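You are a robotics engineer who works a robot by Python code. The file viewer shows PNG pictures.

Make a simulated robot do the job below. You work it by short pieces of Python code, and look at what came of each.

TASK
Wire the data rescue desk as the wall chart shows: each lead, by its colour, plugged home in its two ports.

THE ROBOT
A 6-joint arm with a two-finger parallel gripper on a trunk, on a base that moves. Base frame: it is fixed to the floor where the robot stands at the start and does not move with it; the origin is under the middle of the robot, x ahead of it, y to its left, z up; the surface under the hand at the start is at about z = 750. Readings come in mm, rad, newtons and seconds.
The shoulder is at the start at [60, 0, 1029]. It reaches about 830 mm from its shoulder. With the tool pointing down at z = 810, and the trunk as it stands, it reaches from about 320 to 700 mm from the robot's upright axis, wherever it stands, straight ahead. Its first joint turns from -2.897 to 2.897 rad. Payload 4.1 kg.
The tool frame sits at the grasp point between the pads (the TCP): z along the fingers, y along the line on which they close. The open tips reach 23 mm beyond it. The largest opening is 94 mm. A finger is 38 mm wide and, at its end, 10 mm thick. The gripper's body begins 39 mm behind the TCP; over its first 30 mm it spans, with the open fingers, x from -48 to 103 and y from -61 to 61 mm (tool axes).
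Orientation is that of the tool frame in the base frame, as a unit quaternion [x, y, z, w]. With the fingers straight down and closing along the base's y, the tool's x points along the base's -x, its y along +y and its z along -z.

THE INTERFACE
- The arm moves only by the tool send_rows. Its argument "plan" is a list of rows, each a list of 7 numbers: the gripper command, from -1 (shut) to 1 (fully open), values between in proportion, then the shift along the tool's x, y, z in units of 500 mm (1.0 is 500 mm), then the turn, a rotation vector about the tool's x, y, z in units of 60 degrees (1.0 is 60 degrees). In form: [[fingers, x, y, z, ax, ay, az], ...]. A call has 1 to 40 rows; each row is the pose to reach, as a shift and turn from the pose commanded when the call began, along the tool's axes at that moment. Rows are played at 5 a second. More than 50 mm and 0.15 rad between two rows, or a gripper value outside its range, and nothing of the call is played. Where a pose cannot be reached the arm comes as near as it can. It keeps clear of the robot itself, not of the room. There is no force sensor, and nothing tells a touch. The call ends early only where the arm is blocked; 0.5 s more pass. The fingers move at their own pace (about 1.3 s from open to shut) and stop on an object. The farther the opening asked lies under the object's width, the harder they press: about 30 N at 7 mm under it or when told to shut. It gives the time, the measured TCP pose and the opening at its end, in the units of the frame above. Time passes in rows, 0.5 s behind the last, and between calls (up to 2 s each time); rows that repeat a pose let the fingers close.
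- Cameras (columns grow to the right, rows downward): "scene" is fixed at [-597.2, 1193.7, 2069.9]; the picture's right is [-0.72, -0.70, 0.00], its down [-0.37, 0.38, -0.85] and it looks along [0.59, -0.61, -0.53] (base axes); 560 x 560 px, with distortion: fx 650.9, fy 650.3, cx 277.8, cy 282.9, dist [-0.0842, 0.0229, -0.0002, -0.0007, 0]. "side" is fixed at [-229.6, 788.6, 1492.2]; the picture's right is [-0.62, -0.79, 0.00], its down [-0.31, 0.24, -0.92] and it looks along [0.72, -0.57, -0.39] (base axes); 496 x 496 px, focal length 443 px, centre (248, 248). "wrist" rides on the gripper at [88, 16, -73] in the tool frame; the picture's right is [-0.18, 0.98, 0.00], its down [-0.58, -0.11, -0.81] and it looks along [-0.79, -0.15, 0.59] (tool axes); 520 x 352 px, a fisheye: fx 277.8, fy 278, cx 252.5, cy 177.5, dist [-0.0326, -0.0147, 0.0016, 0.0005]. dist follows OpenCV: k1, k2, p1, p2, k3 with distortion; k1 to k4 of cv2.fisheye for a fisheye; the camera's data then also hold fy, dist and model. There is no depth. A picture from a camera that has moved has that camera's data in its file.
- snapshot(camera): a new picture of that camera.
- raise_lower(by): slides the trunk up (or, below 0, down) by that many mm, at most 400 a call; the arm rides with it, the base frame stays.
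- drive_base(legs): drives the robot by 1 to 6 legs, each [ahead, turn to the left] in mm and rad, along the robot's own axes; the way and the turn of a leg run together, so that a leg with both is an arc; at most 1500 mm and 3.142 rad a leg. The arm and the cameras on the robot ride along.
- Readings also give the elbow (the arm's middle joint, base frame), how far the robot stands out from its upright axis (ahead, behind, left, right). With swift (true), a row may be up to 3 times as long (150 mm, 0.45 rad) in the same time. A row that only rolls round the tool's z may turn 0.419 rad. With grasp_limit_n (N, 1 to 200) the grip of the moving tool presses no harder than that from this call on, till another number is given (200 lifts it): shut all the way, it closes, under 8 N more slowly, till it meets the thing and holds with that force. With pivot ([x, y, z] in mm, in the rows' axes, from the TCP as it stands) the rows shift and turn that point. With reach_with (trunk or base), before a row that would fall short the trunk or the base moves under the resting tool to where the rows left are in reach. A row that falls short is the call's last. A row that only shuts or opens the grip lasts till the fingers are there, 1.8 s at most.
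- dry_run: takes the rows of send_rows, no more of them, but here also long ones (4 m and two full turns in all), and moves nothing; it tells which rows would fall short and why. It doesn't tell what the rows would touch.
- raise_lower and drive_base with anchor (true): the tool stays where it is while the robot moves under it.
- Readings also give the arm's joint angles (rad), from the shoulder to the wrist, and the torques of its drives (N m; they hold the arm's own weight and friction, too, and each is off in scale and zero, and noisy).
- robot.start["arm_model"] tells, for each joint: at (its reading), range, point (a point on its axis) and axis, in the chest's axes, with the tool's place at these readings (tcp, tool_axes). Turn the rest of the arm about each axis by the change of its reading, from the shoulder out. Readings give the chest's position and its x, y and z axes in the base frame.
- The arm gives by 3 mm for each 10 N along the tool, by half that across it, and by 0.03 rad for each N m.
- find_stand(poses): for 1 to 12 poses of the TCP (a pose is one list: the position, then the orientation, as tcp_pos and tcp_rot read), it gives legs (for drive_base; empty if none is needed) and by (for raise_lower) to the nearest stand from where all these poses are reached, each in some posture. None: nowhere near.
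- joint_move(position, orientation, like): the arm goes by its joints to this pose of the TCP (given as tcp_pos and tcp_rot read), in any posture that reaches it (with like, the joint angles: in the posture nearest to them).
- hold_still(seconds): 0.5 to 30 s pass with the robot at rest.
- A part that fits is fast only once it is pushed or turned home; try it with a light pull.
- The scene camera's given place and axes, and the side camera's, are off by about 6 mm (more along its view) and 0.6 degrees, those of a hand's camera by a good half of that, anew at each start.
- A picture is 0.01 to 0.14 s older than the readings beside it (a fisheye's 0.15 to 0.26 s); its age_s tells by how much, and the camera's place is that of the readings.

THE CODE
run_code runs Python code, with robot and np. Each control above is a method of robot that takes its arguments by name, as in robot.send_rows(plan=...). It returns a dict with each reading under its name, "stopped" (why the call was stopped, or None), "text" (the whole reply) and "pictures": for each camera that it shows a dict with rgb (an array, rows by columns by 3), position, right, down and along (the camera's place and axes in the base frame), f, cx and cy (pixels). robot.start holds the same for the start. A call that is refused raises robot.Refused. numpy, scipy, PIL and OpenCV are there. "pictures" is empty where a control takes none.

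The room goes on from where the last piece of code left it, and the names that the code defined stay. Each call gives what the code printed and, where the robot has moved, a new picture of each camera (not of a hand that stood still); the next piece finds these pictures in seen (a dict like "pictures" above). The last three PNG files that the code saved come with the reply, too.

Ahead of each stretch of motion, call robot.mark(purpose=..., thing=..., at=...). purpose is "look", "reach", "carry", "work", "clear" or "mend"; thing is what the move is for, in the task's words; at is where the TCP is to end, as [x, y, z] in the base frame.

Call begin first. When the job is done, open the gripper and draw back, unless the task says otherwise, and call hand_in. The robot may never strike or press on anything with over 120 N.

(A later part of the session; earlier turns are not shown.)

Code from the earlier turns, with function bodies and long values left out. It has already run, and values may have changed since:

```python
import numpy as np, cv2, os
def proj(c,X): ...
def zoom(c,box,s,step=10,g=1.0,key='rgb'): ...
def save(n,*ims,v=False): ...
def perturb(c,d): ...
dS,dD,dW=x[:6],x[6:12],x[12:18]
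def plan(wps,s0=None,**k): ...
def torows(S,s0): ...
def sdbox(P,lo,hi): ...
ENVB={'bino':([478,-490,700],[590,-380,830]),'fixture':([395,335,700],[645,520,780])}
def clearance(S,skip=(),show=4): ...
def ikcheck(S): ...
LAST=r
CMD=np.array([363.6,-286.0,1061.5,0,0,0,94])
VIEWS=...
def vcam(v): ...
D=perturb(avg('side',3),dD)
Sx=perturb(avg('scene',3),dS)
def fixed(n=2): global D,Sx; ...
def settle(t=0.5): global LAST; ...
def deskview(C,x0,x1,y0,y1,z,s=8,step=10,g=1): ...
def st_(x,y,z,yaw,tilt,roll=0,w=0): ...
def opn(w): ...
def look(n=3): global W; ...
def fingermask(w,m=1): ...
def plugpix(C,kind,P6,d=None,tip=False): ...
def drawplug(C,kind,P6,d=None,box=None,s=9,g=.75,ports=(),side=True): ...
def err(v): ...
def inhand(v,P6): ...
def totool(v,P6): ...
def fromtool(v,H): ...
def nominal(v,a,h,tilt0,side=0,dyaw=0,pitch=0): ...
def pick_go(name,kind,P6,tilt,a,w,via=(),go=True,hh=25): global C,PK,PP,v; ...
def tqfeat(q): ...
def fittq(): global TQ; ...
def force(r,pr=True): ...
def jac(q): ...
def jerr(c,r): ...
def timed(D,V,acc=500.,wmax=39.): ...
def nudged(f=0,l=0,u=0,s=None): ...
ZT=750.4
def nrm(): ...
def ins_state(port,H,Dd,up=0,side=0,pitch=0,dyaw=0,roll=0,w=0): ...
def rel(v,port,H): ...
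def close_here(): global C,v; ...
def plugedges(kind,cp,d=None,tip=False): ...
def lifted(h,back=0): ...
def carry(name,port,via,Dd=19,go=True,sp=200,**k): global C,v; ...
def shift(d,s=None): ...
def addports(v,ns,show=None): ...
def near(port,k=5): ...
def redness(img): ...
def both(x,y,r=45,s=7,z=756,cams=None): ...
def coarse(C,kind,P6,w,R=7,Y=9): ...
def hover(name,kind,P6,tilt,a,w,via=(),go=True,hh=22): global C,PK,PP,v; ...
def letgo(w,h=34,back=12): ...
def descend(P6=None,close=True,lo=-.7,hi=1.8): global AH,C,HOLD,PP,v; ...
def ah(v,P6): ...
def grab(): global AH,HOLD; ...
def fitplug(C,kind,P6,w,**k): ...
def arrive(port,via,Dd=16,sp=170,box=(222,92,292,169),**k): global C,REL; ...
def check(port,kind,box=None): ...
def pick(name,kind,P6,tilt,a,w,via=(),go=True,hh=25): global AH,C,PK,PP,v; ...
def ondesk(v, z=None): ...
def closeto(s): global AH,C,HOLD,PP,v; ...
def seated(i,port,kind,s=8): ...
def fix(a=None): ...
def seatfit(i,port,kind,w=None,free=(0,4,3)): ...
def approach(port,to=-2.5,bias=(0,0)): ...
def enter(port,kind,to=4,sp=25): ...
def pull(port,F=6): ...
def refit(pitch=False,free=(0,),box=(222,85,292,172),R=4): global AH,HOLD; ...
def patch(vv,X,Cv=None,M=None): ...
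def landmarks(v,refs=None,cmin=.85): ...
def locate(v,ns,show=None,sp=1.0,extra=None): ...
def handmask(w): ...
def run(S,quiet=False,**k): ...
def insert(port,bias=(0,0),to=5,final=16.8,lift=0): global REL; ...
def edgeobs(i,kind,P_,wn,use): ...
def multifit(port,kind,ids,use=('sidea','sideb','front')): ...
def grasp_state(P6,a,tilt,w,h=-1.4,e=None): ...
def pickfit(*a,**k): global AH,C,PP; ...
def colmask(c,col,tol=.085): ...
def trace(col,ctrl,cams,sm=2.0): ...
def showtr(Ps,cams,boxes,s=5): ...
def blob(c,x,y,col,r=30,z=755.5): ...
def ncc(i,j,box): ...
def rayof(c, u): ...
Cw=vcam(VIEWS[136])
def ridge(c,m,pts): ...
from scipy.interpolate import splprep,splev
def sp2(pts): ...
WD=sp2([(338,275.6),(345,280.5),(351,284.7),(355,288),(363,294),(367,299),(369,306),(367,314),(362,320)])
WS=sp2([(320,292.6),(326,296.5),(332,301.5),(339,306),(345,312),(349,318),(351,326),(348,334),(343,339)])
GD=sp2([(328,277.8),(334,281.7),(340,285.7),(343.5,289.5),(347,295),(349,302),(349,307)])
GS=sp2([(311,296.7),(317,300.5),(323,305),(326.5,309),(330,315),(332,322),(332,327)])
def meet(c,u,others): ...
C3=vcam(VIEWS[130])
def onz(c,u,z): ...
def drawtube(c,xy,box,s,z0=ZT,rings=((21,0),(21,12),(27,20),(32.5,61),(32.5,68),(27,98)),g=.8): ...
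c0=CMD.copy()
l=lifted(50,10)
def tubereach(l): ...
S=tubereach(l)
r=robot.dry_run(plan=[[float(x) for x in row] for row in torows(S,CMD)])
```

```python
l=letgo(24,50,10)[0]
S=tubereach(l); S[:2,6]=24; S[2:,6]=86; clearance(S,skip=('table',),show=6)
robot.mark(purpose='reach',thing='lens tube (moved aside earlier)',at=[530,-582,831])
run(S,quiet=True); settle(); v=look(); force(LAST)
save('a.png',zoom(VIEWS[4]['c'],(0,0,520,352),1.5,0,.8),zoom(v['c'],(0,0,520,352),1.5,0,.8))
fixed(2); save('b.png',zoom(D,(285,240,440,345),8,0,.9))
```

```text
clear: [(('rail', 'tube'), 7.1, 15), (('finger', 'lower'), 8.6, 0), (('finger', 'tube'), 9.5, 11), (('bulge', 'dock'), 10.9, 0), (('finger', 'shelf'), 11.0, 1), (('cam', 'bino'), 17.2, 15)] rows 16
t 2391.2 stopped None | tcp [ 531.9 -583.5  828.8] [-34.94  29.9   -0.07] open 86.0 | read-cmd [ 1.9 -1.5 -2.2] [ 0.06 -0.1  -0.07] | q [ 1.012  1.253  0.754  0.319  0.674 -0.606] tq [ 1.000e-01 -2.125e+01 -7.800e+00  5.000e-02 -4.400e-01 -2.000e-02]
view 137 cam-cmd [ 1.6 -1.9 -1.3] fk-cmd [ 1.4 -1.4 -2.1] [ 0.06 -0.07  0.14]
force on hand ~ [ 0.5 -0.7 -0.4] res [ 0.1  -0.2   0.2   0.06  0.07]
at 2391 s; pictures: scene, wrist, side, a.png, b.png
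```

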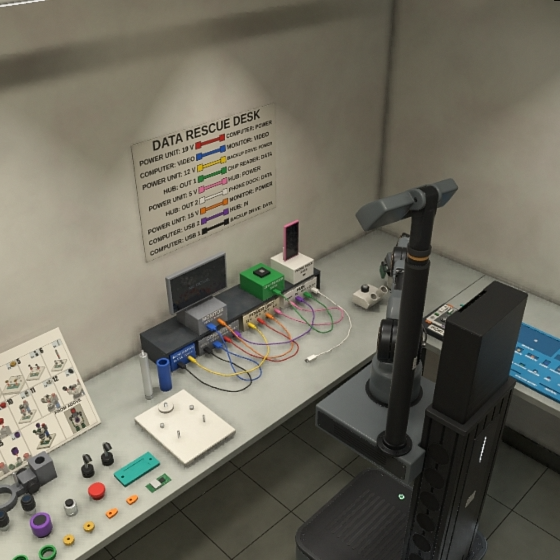

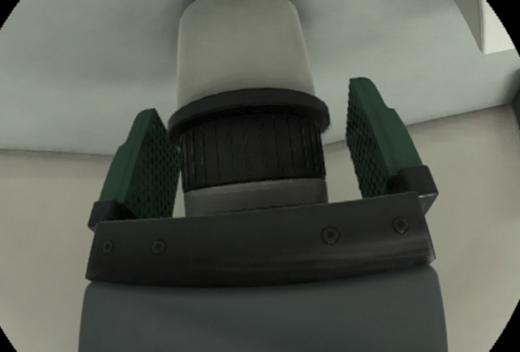

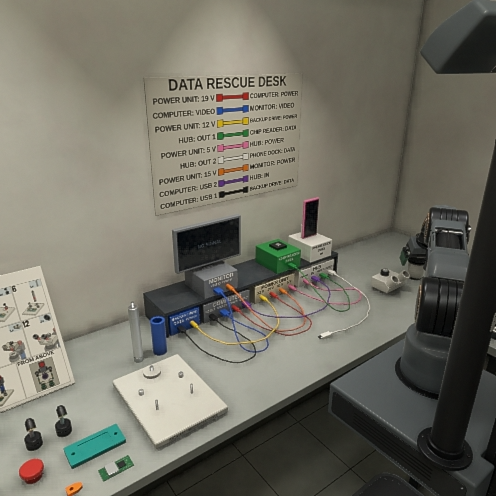

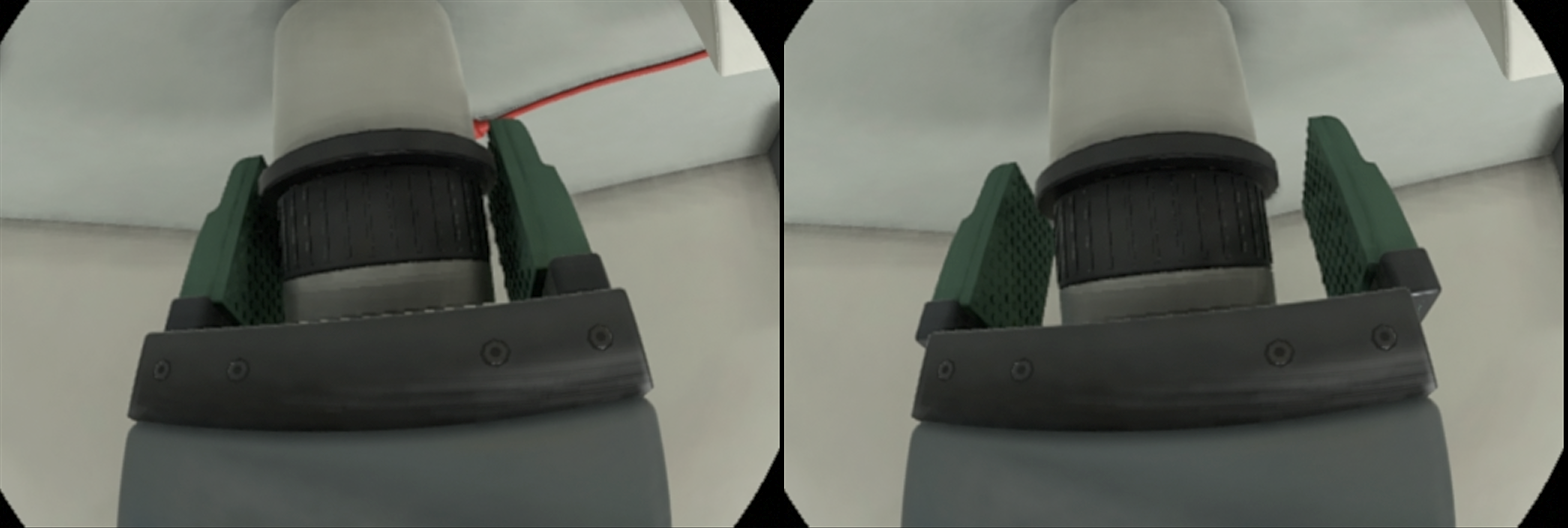

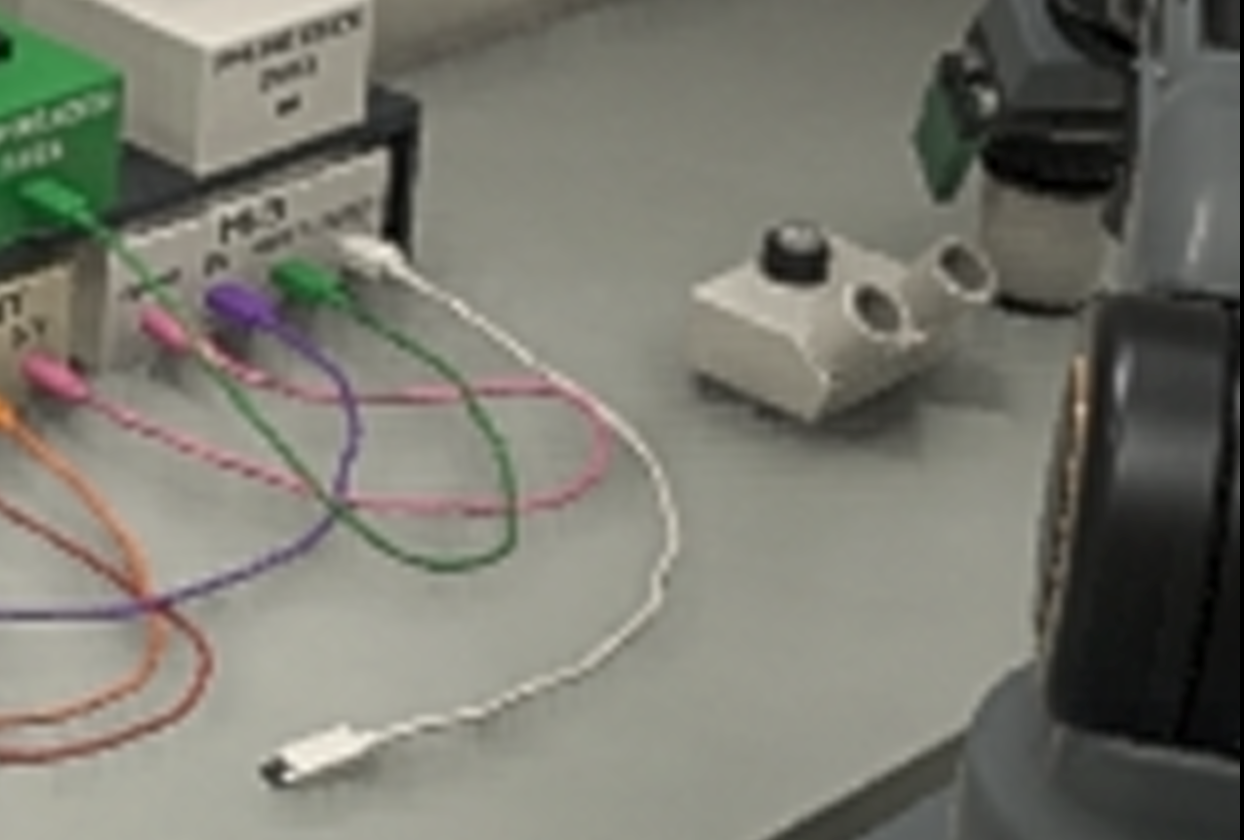

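```python
robot.mark(purpose='reach',thing='lens tube (moved aside earlier)',at=[530,-582,831])
run([opn(48)],quiet=True); settle(); v=look(); force(LAST)
save('a.png',zoom(VIEWS[4]['c'],(130,0,390,240),3,0,.8),zoom(v['c'],(130,0,390,240),3,0,.8))
S=plan([(st_(528,-578,940,-35,30,0,48),130,35),(st_(606,-335,950,-35,30,0,48),170,35),(st_(613,-315.5,900,-35,30,0,48),110,15),(st_(613,-315.5,862,-35,30,0,48),60,0)],acc=350)
clearance(S,skip=('table','tube')); ikcheck(S); print(np.round(S))
lo,hi=ENVB['bino']; a=np.linspace(0,2*np.pi,24)
print('tube-head',min(sdbox(np.c_[s[0]-2+30*np.cos(a),s[1]+1+30*np.sin(a),np.full(24,s[2]-80)],lo,[615,-380,830]).min() for s in S))
r=robot.dry_run(plan=[[float(x) for x in row] for row in torows(S,CMD)]); print(r['text'][:400])
```

```text
t 2392.6 stopped None | tcp [ 531.7 -583.8  828.8] [-34.91  29.87   0.04] open 64.4 | read-cmd [ 1.7 -1.8 -2.2] [ 0.09 -0.13  0.04] | q [ 1.012  1.253  0.752  0.321  0.674 -0.606] tq [-2.500e-01 -2.091e+01 -7.600e+00  8.000e-02 -3.800e-01  1.000e-02]
view 138 cam-cmd [ 1.4 -2.2 -1.2] fk-cmd [ 1.9 -1.7 -1.3] [0.01 0.07 0.2 ]
force on hand ~ [ 0.2 -1.   0.1] res [-0.25  0.15  0.41  0.09  0.14]
clear: [(('cam', 'bino'), 21.1, 0), (('finger', 'bino'), 34.9, 17), (('rail', 'bino'), 40.2, 0), (('finger', 'shelf'), 71.9, 17)] rows 18
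ik err 0.0 qmin [ 0.57  0.6   0.78 -0.09  0.23 -0.61] qmax [1.01 1.22 1.66 0.32 0.77 0.13] maxstep [0.06 0.1  0.16 0.07 0.07 0.11]
[[ 530. -582.  838.  -35.   30.    0.   48.]
 [ 529. -581.  858.  -35.   30.    0.   48.]
 [ 529. -580.  884.  -35.   30.    0.   48.]
 [ 529. -579.  910.  -35.   30.    0.   48.]
 [ 532. -567.  934.  -35.   30.    0.   48.]
 [ 541. -537.  942.  -35.   30.    0.   48.]
 [ 551. -505.  943.  -35.   30.    0.   48.]
 [ 562. -473.  944.  -35.   30.    0.   48.]
 [ 572. -441.  946.  -35.   30.    0.   48.]
 [ 582. -409.  947.  -35.   30.    0.   48.]
 [ 592. -377.  948.  -35.   30.    0.   48.]
 [ 602. -347.  946.  -35.   30.    0.   48.]
 [ 609. -328.  930.  -35.   30.    0.   48.]
 [ 612. -320.  910.  -35.   30.    0.   48.]
 [ 613. -316.  893.  -35.   30.    0.   48.]
 [ 613. -316.  881.  -35.   30.    0.   48.]
 [ 613. -316.  869.  -35.   30.    0.   48.]
 [ 613. -316.  862.  -35.   30.    0.   48.]]
tube-head 30.929538488437746
every row is in reach
at 2393 s; pictures: scene, wrist, side, a.png
```

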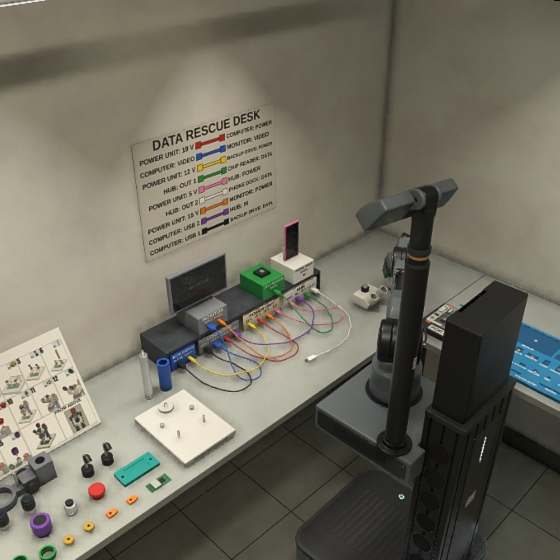

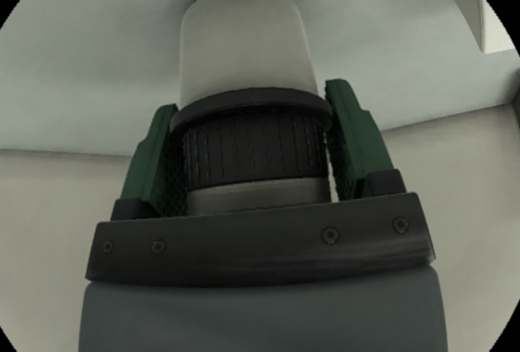

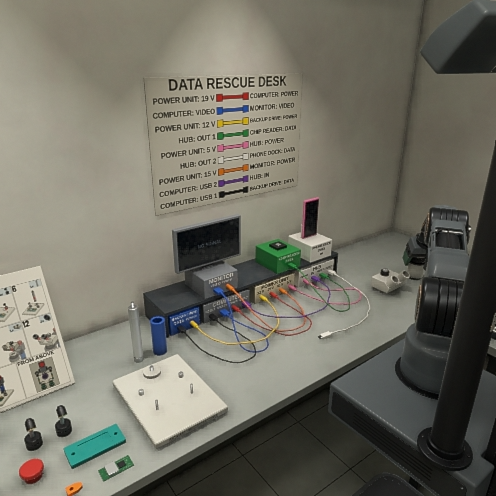

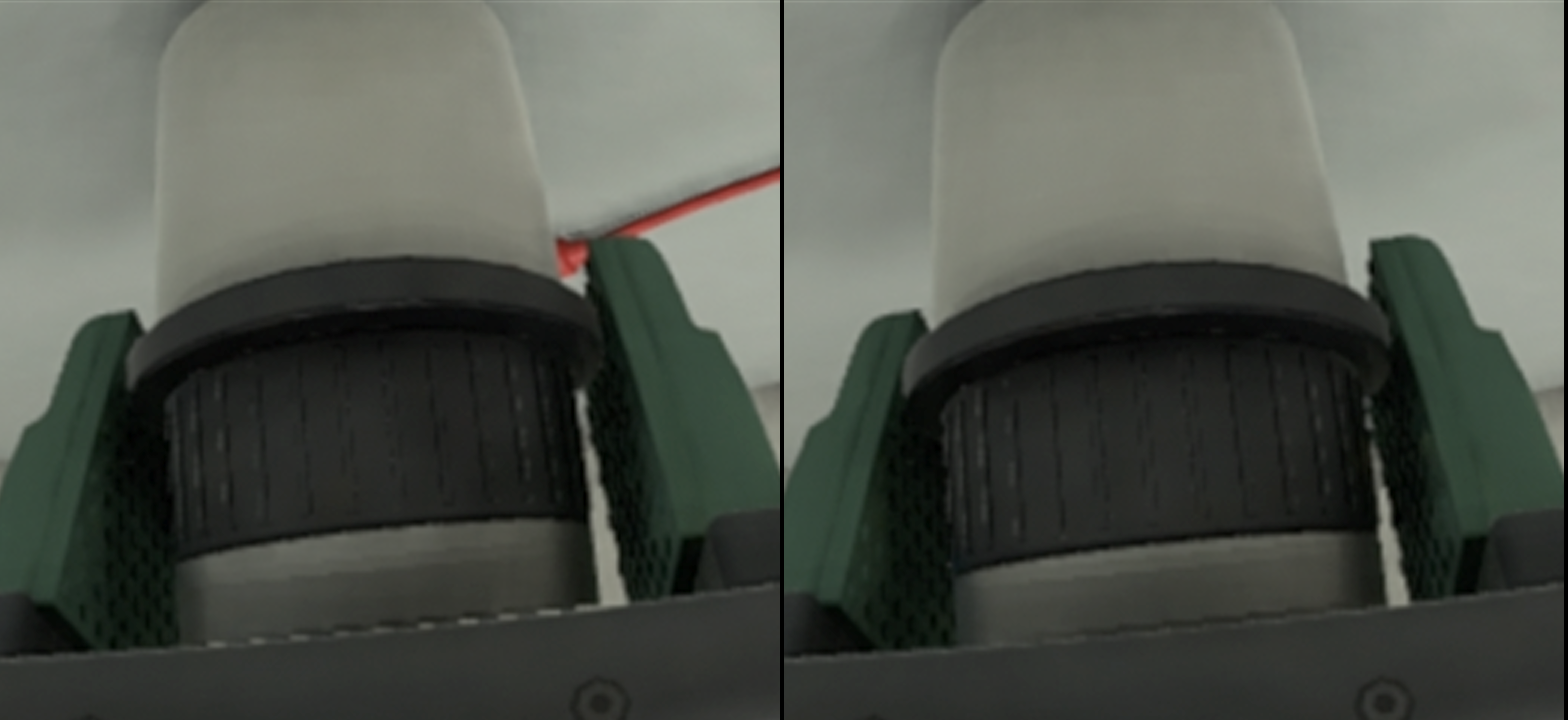

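```python
robot.mark(purpose='carry',thing='lens tube, back to its place',at=[612,-304,829])
run(S,quiet=True); settle(); v=look(); force(LAST); fixed(3)
p=np.array(LAST['tcp_pos']); xy=p[:2]+[-2.3,1.2]; z0=p[2]-78.6; print(xy,z0)
RINGS=((22.5,0),(22.5,8),(29,15),(32.5,61),(28,98))
save('a.png',*drawtube(D,xy,(315,240,385,315),11,z0=z0,rings=RINGS))
save('b.png',*drawtube(Sx,xy,(298,262,368,337),11,z0=z0,rings=RINGS))
save('c.png',zoom(VIEWS[138]['c'],(130,0,390,240),3,0,.8),zoom(v['c'],(130,0,390,240),3,0,.8))
```

```text
t 2397.2 stopped None | tcp [ 614.2 -317.4  861.5] [-34.97  29.93  -0.06] open 64.3 | read-cmd [ 1.2 -1.9 -0.5] [ 0.03 -0.07 -0.06] | q [ 0.569  0.737  1.651 -0.087  0.232  0.12 ] tq [ 7.000e-02 -1.871e+01 -8.150e+00 -2.000e-01 -9.400e-01 -1.000e-02]
view 139 cam-cmd [ 1.7 -1.  -1.5] fk-cmd [ 0.5 -1.1 -0.4] [ 0.07 -0.02  0.02]
force on hand ~ [-0.1  0.3 -3.8] res [ 0.07 -2.19 -1.52 -0.06 -0.32]
[ 611.9 -316.2] 782.9
at 2397 s; pictures: scene, wrist, side, a.png, b.png, c.png
```

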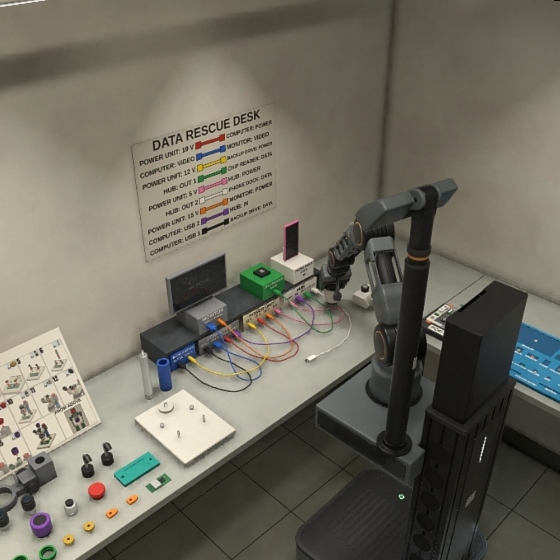

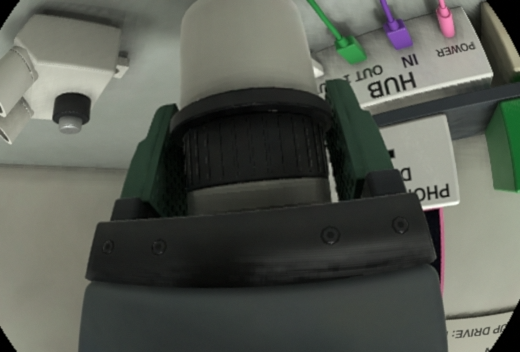

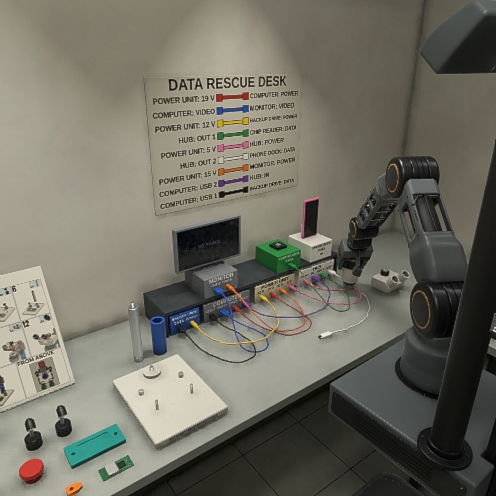

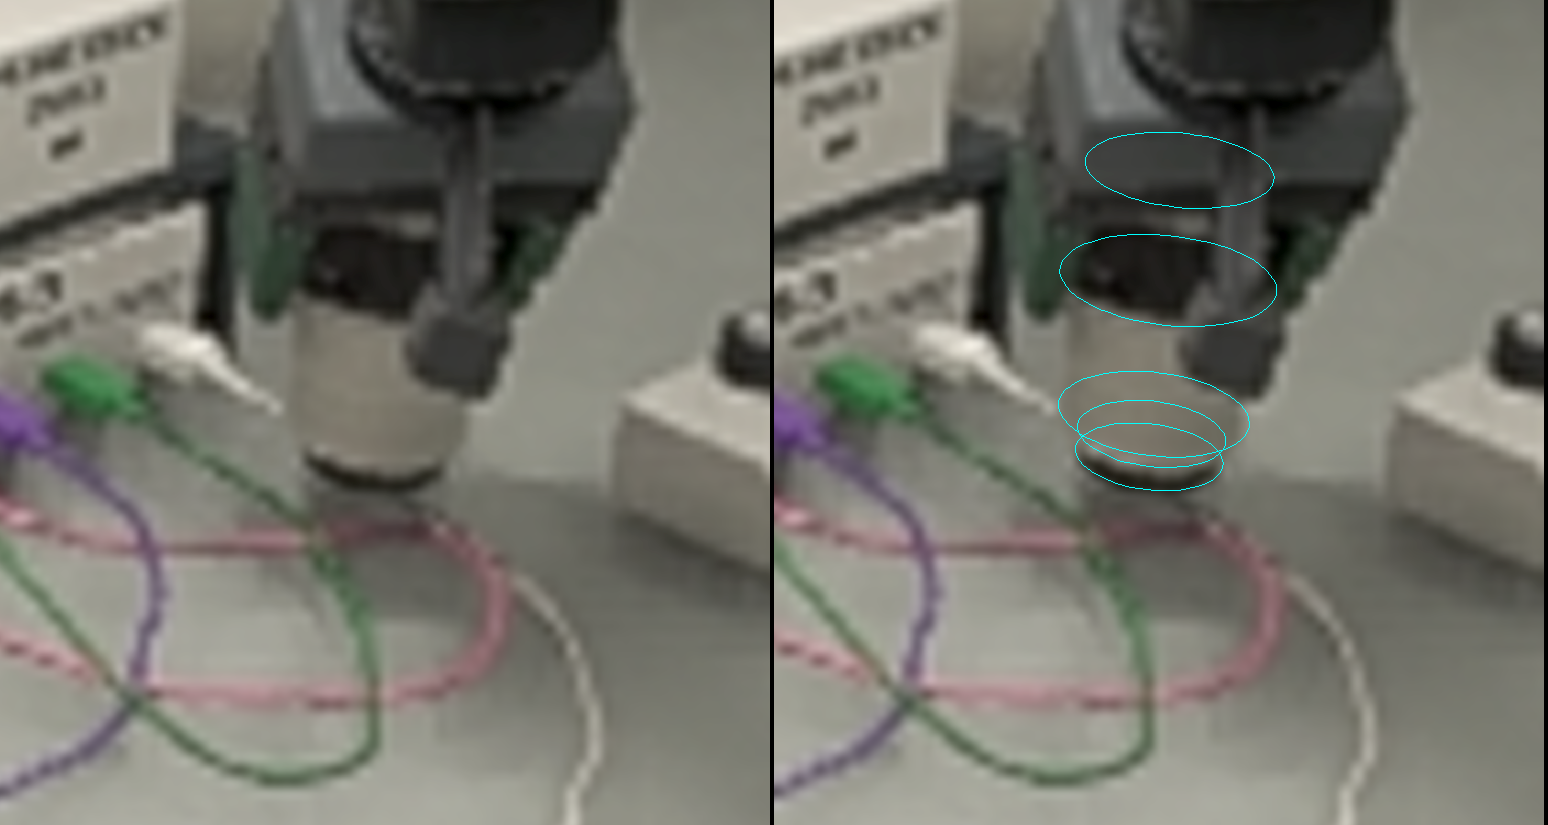

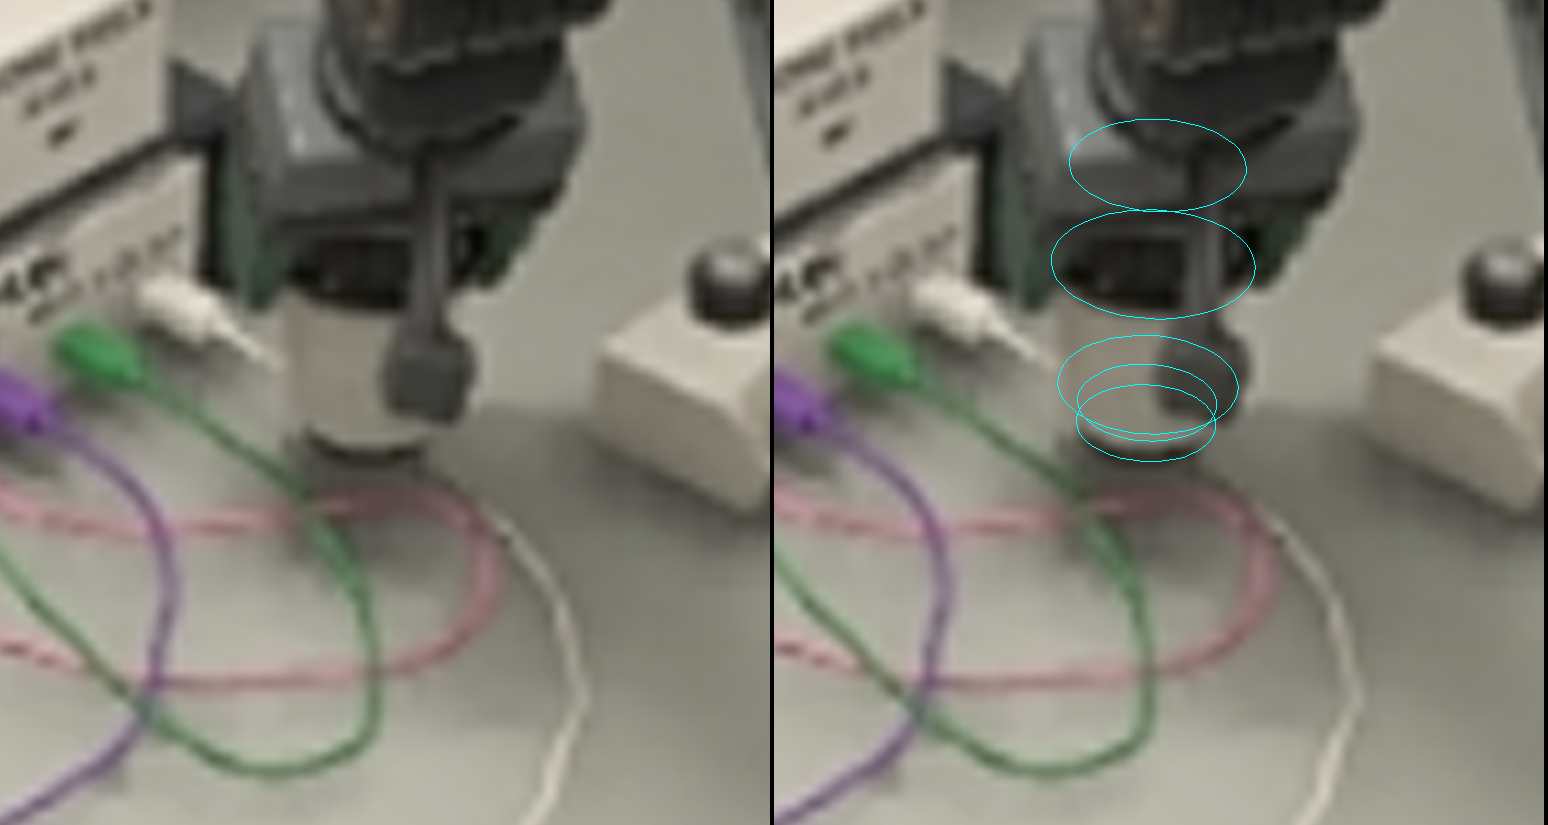

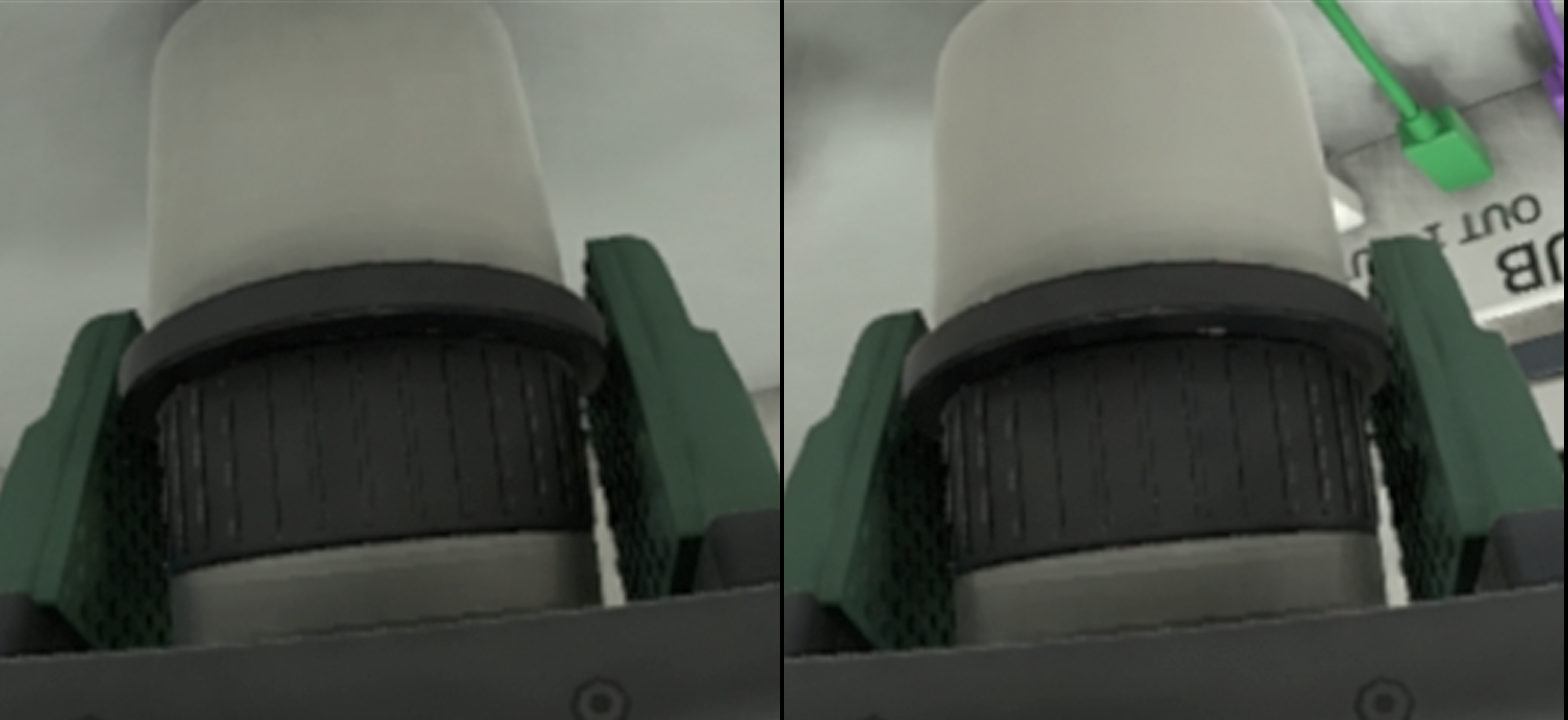

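```python
robot.mark(purpose='carry',thing='lens tube, back to its place',at=[611.5,-302,828.4])
S=plan([(st_(613,-313,849,-35,30,0,48),35,3),(st_(612,-304.5,842.5,-35,30,0,48),28,3),(st_(611.5,-302,828.4,-35,30,0,48),22,0)],acc=150); print(np.round(S,1))
run(S,quiet=True); settle(); v=look(); force(LAST); fixed(3)
p=np.array(LAST['tcp_pos']); xy=p[:2]+[-2.3,1.2]; z0=p[2]-78.6; print(xy,z0)
RINGS=((22,0),(22,8),(27.5,15),(32.5,61),(28,98))
save('a.png',*drawtube(D,xy,(315,240,385,315),11,z0=z0,rings=RINGS))
save('b.png',*drawtube(Sx,xy,(298,262,368,337),11,z0=z0,rings=RINGS))
save('c.png',zoom(VIEWS[139]['c'],(130,0,390,240),3,0,.8),zoom(v['c'],(130,0,390,240),3,0,.8))
```

```text
[[ 613.  -314.9  859.1  -35.    30.     0.    48. ]
 [ 613.  -313.7  852.4  -35.    30.     0.    48. ]
 [ 612.7 -310.6  847.2  -35.    30.     0.    48. ]
 [ 612.2 -306.3  843.8  -35.    30.     0.    48. ]
 [ 611.9 -304.   839.6  -35.    30.     0.    48. ]
 [ 611.7 -303.2  835.3  -35.    30.     0.    48. ]
 [ 611.6 -302.5  831.1  -35.    30.     0.    48. ]
 [ 611.5 -302.   828.4  -35.    30.     0.    48. ]]
t 2399.5 stopped None | tcp [ 613.7 -303.5  832.9] [-35.01  30.21  -0.2 ] open 64.3 | read-cmd [ 2.2 -1.5  4.5] [-0.01  0.21 -0.2 ] | q [ 0.546  0.782  1.682 -0.211  0.155  0.262] tq [ -0.82 -12.86  -3.     0.     0.33   0.05]
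view 140 cam-cmd [ 2.  -2.4  4.7] fk-cmd [ 1.3 -1.   4. ] [ 0.14  0.21 -0.06]
force on hand ~ [ 2.5 -3.3  5.2] res [-0.82  3.72  3.25  0.15  0.94]
[ 611.4 -302.3] 754.3
at 2399 s; pictures: scene, wrist, side, a.png, b.png, c.png
```

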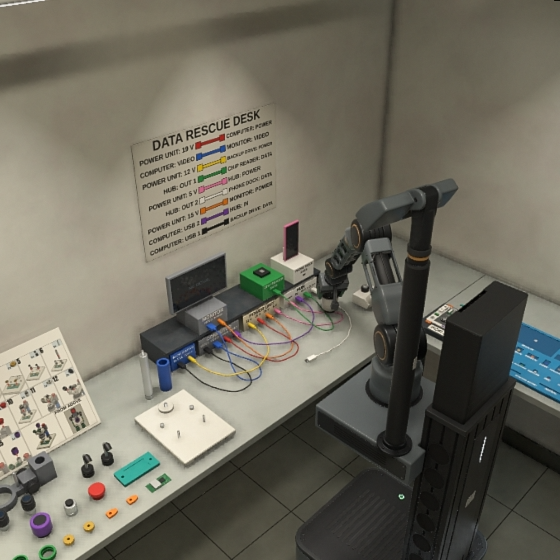

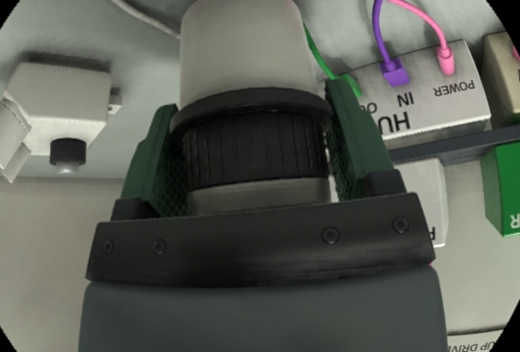

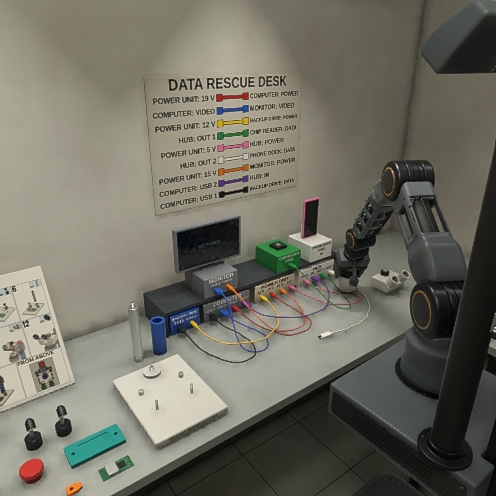

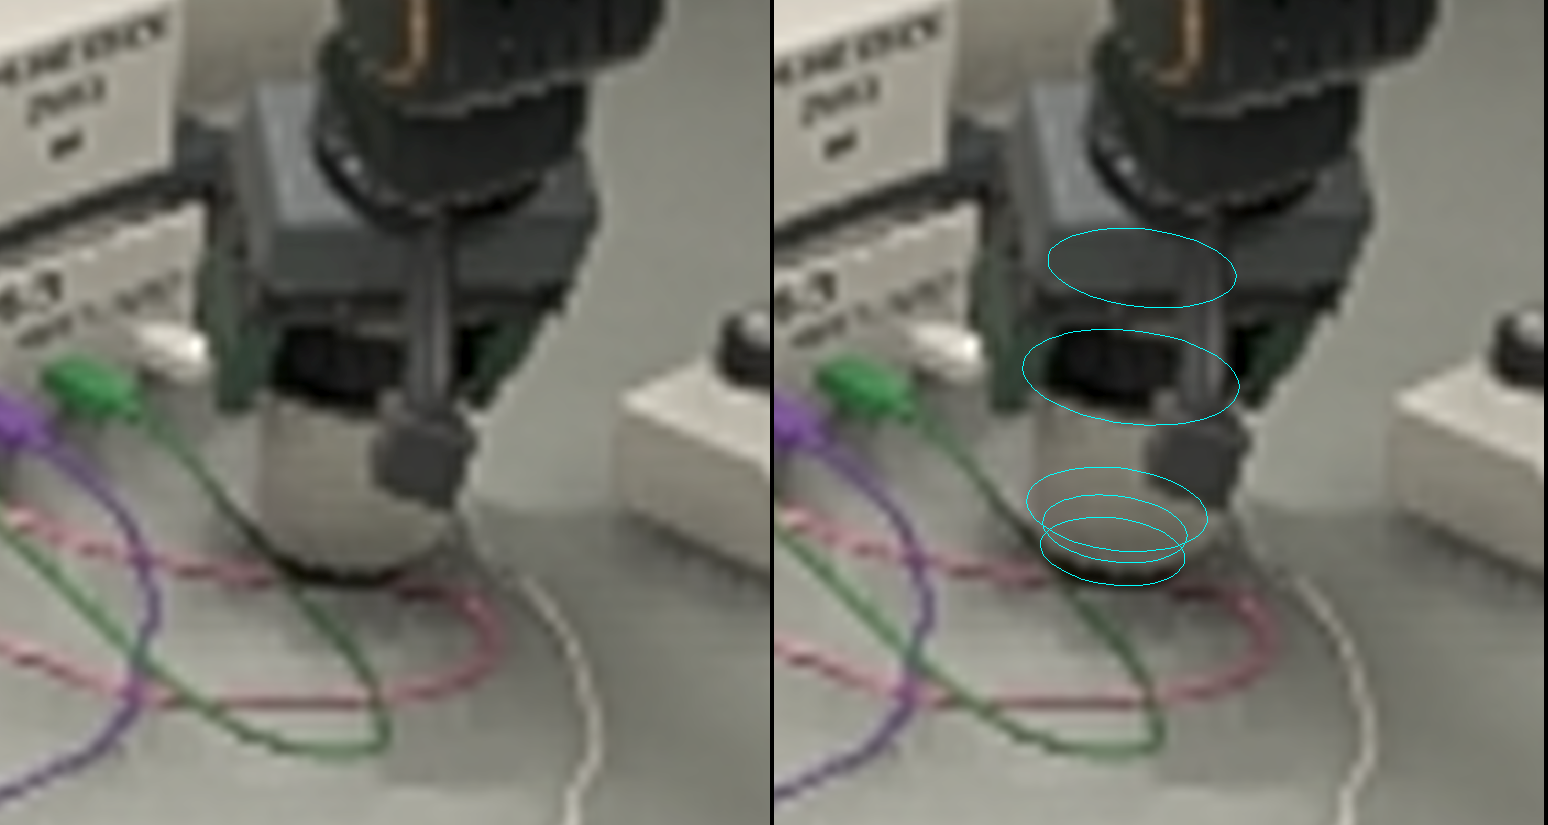

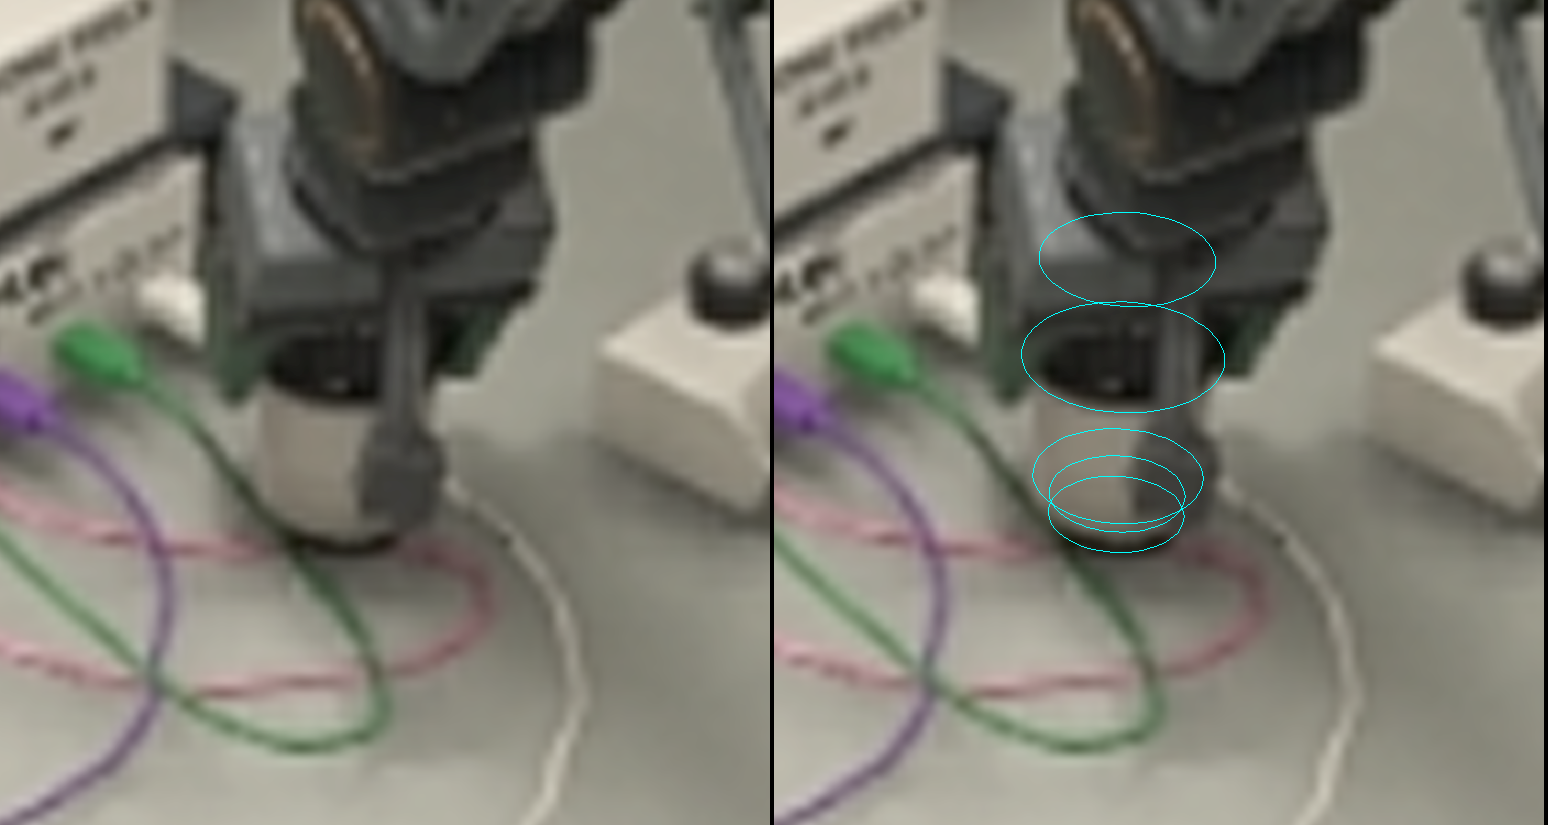

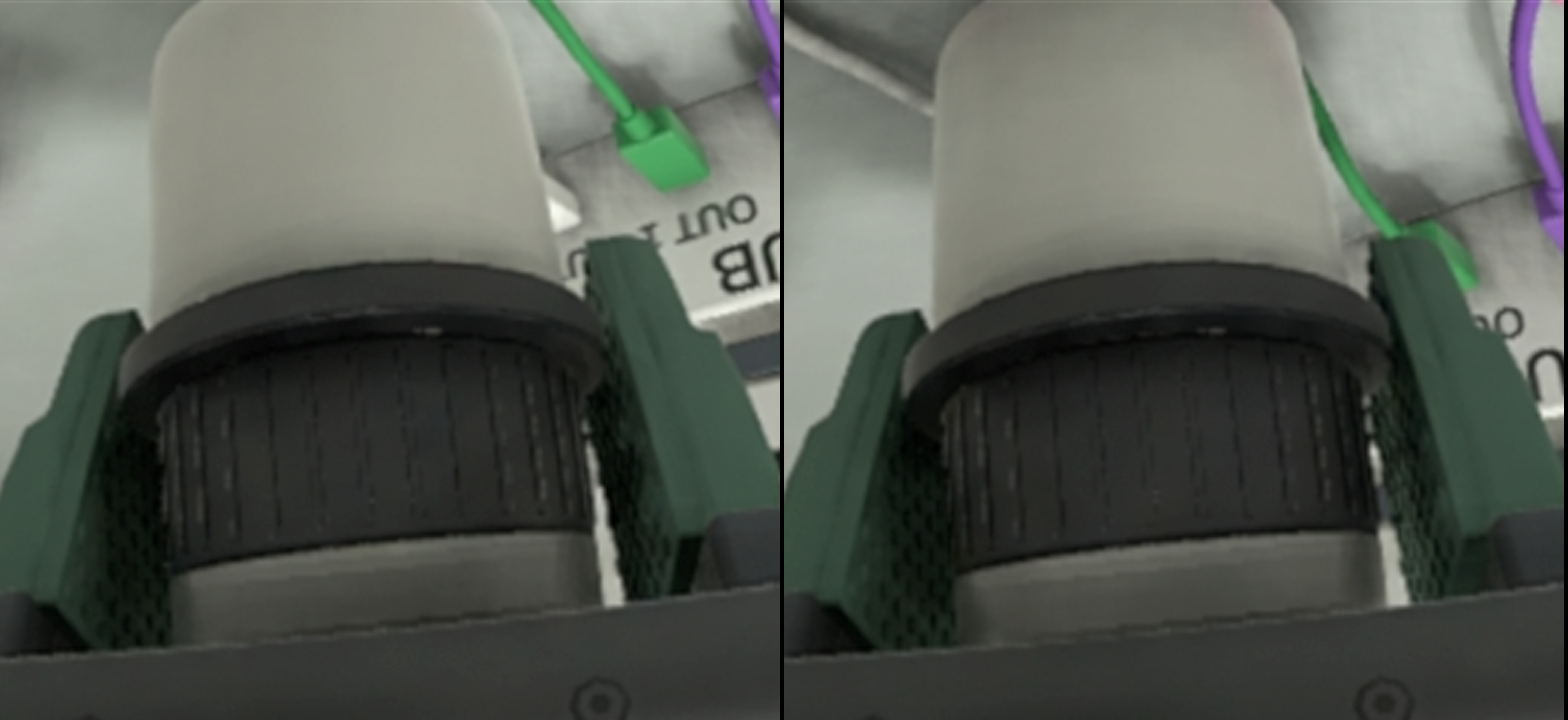

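```python
fixed(8)
ims=[]
for c in (D,Sx):
    s=6; x0,x1,y0,y1=545,675,-350,-225
    im=deskview(c,x0,x1,y0,y1,753,s,10,.7); a=np.linspace(0,2*np.pi,80)
    for r in (22,27.5): cv2.polylines(im,[np.round(np.c_[(y1-(xy[1]+r*np.sin(a)))*s,(x1-(xy[0]+r*np.cos(a)))*s]).astype(np.int32)],False,(0,255,255),1)
    ims.append(im)
save('a.png',*ims)
save('b.png',zoom(D,(325,272,365,304),20,5,.6),zoom(Sx,(308,292,348,324),20,5,.6))
Cw=vcam(v)
GD2=sp2([(328,277.8),(332,282),(335.5,286.5),(339.5,291),(343,295),(347,299.5),(350,305)])
for u in ((130+(1390-784)/3,230/3),(130+(1345-784)/3,165/3),(130+(1312-784)/3,90/3)): print(meet(Cw,u,[(D,GD2)]))
```

```text
[[688.8, -296.0, 771.9]]
[[666.4, -293.0, 765.5]]
[[644.9, -285.7, 760.8]]
at 2399 s; pictures: a.png, b.png
```

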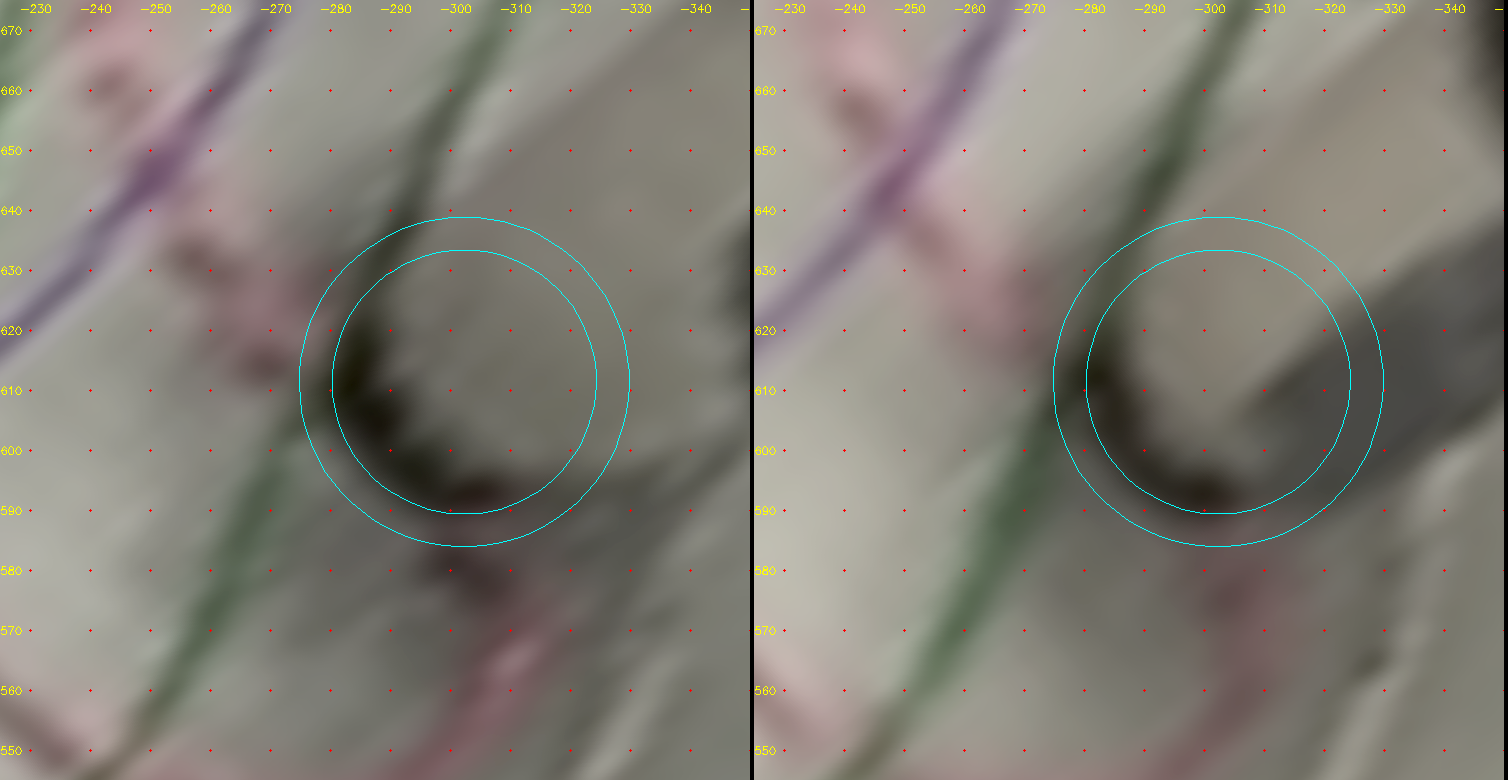

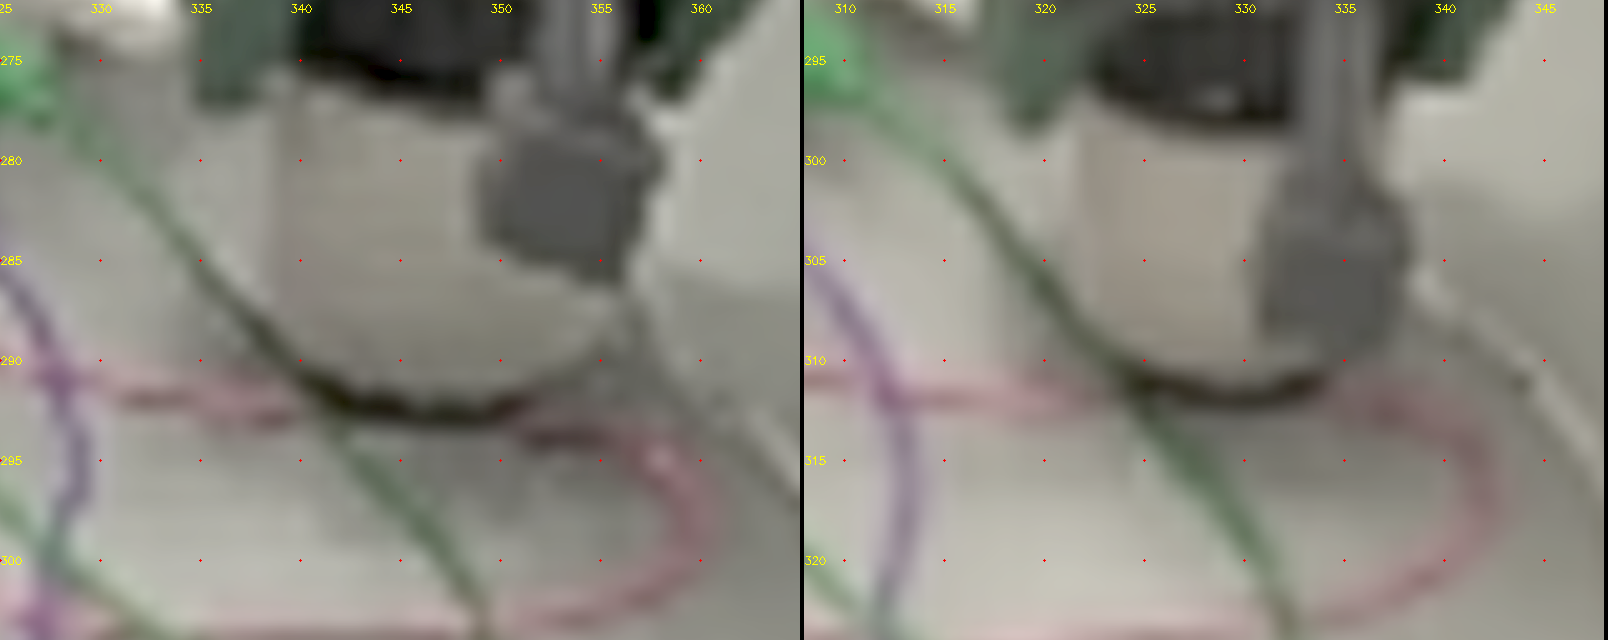

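```python
robot.mark(purpose='mend',thing='lens tube, off the pink lead',at=[623,-314.5,858])
S=plan([(st_(613,-304,856,-35,30,0,48),50,8),(st_(623,-314.5,859,-35,30,0,48),45,0)],acc=200)
run(S,quiet=True); settle(); v=look(); force(LAST); fixed(6)
p=np.array(LAST['tcp_pos']); xy=p[:2]+[-2.3,1.2]; z0=p[2]-78.6; print(xy,z0)
save('a.png',zoom(D,(325,268,372,310),16,5,.7),zoom(Sx,(308,288,355,330),16,5,.7))
save('b.png',*drawtube(D,xy,(315,240,385,315),11,z0=z0,rings=RINGS))
```

```text
t 2401.7 stopped None | tcp [ 622.8 -315.5  857.2] [-34.91  29.87   0.04] open 64.3 | read-cmd [-0.2 -1.  -1.8] [ 0.09 -0.13  0.04] | q [ 0.557  0.764  1.613 -0.108  0.244  0.152] tq [  0.12 -19.01  -8.18  -0.19  -0.93   0.  ]
view 141 cam-cmd [ 1.3 -0.8 -1.5] fk-cmd [ 0.4 -1.2 -1. ] [-0.   -0.04  0.06]
force on hand ~ [-0.1  0.3 -3.7] res [ 0.12 -2.19 -1.49 -0.04 -0.31]
[ 620.5 -314.3] 778.6
at 2402 s; pictures: scene, wrist, side, a.png, b.png
```

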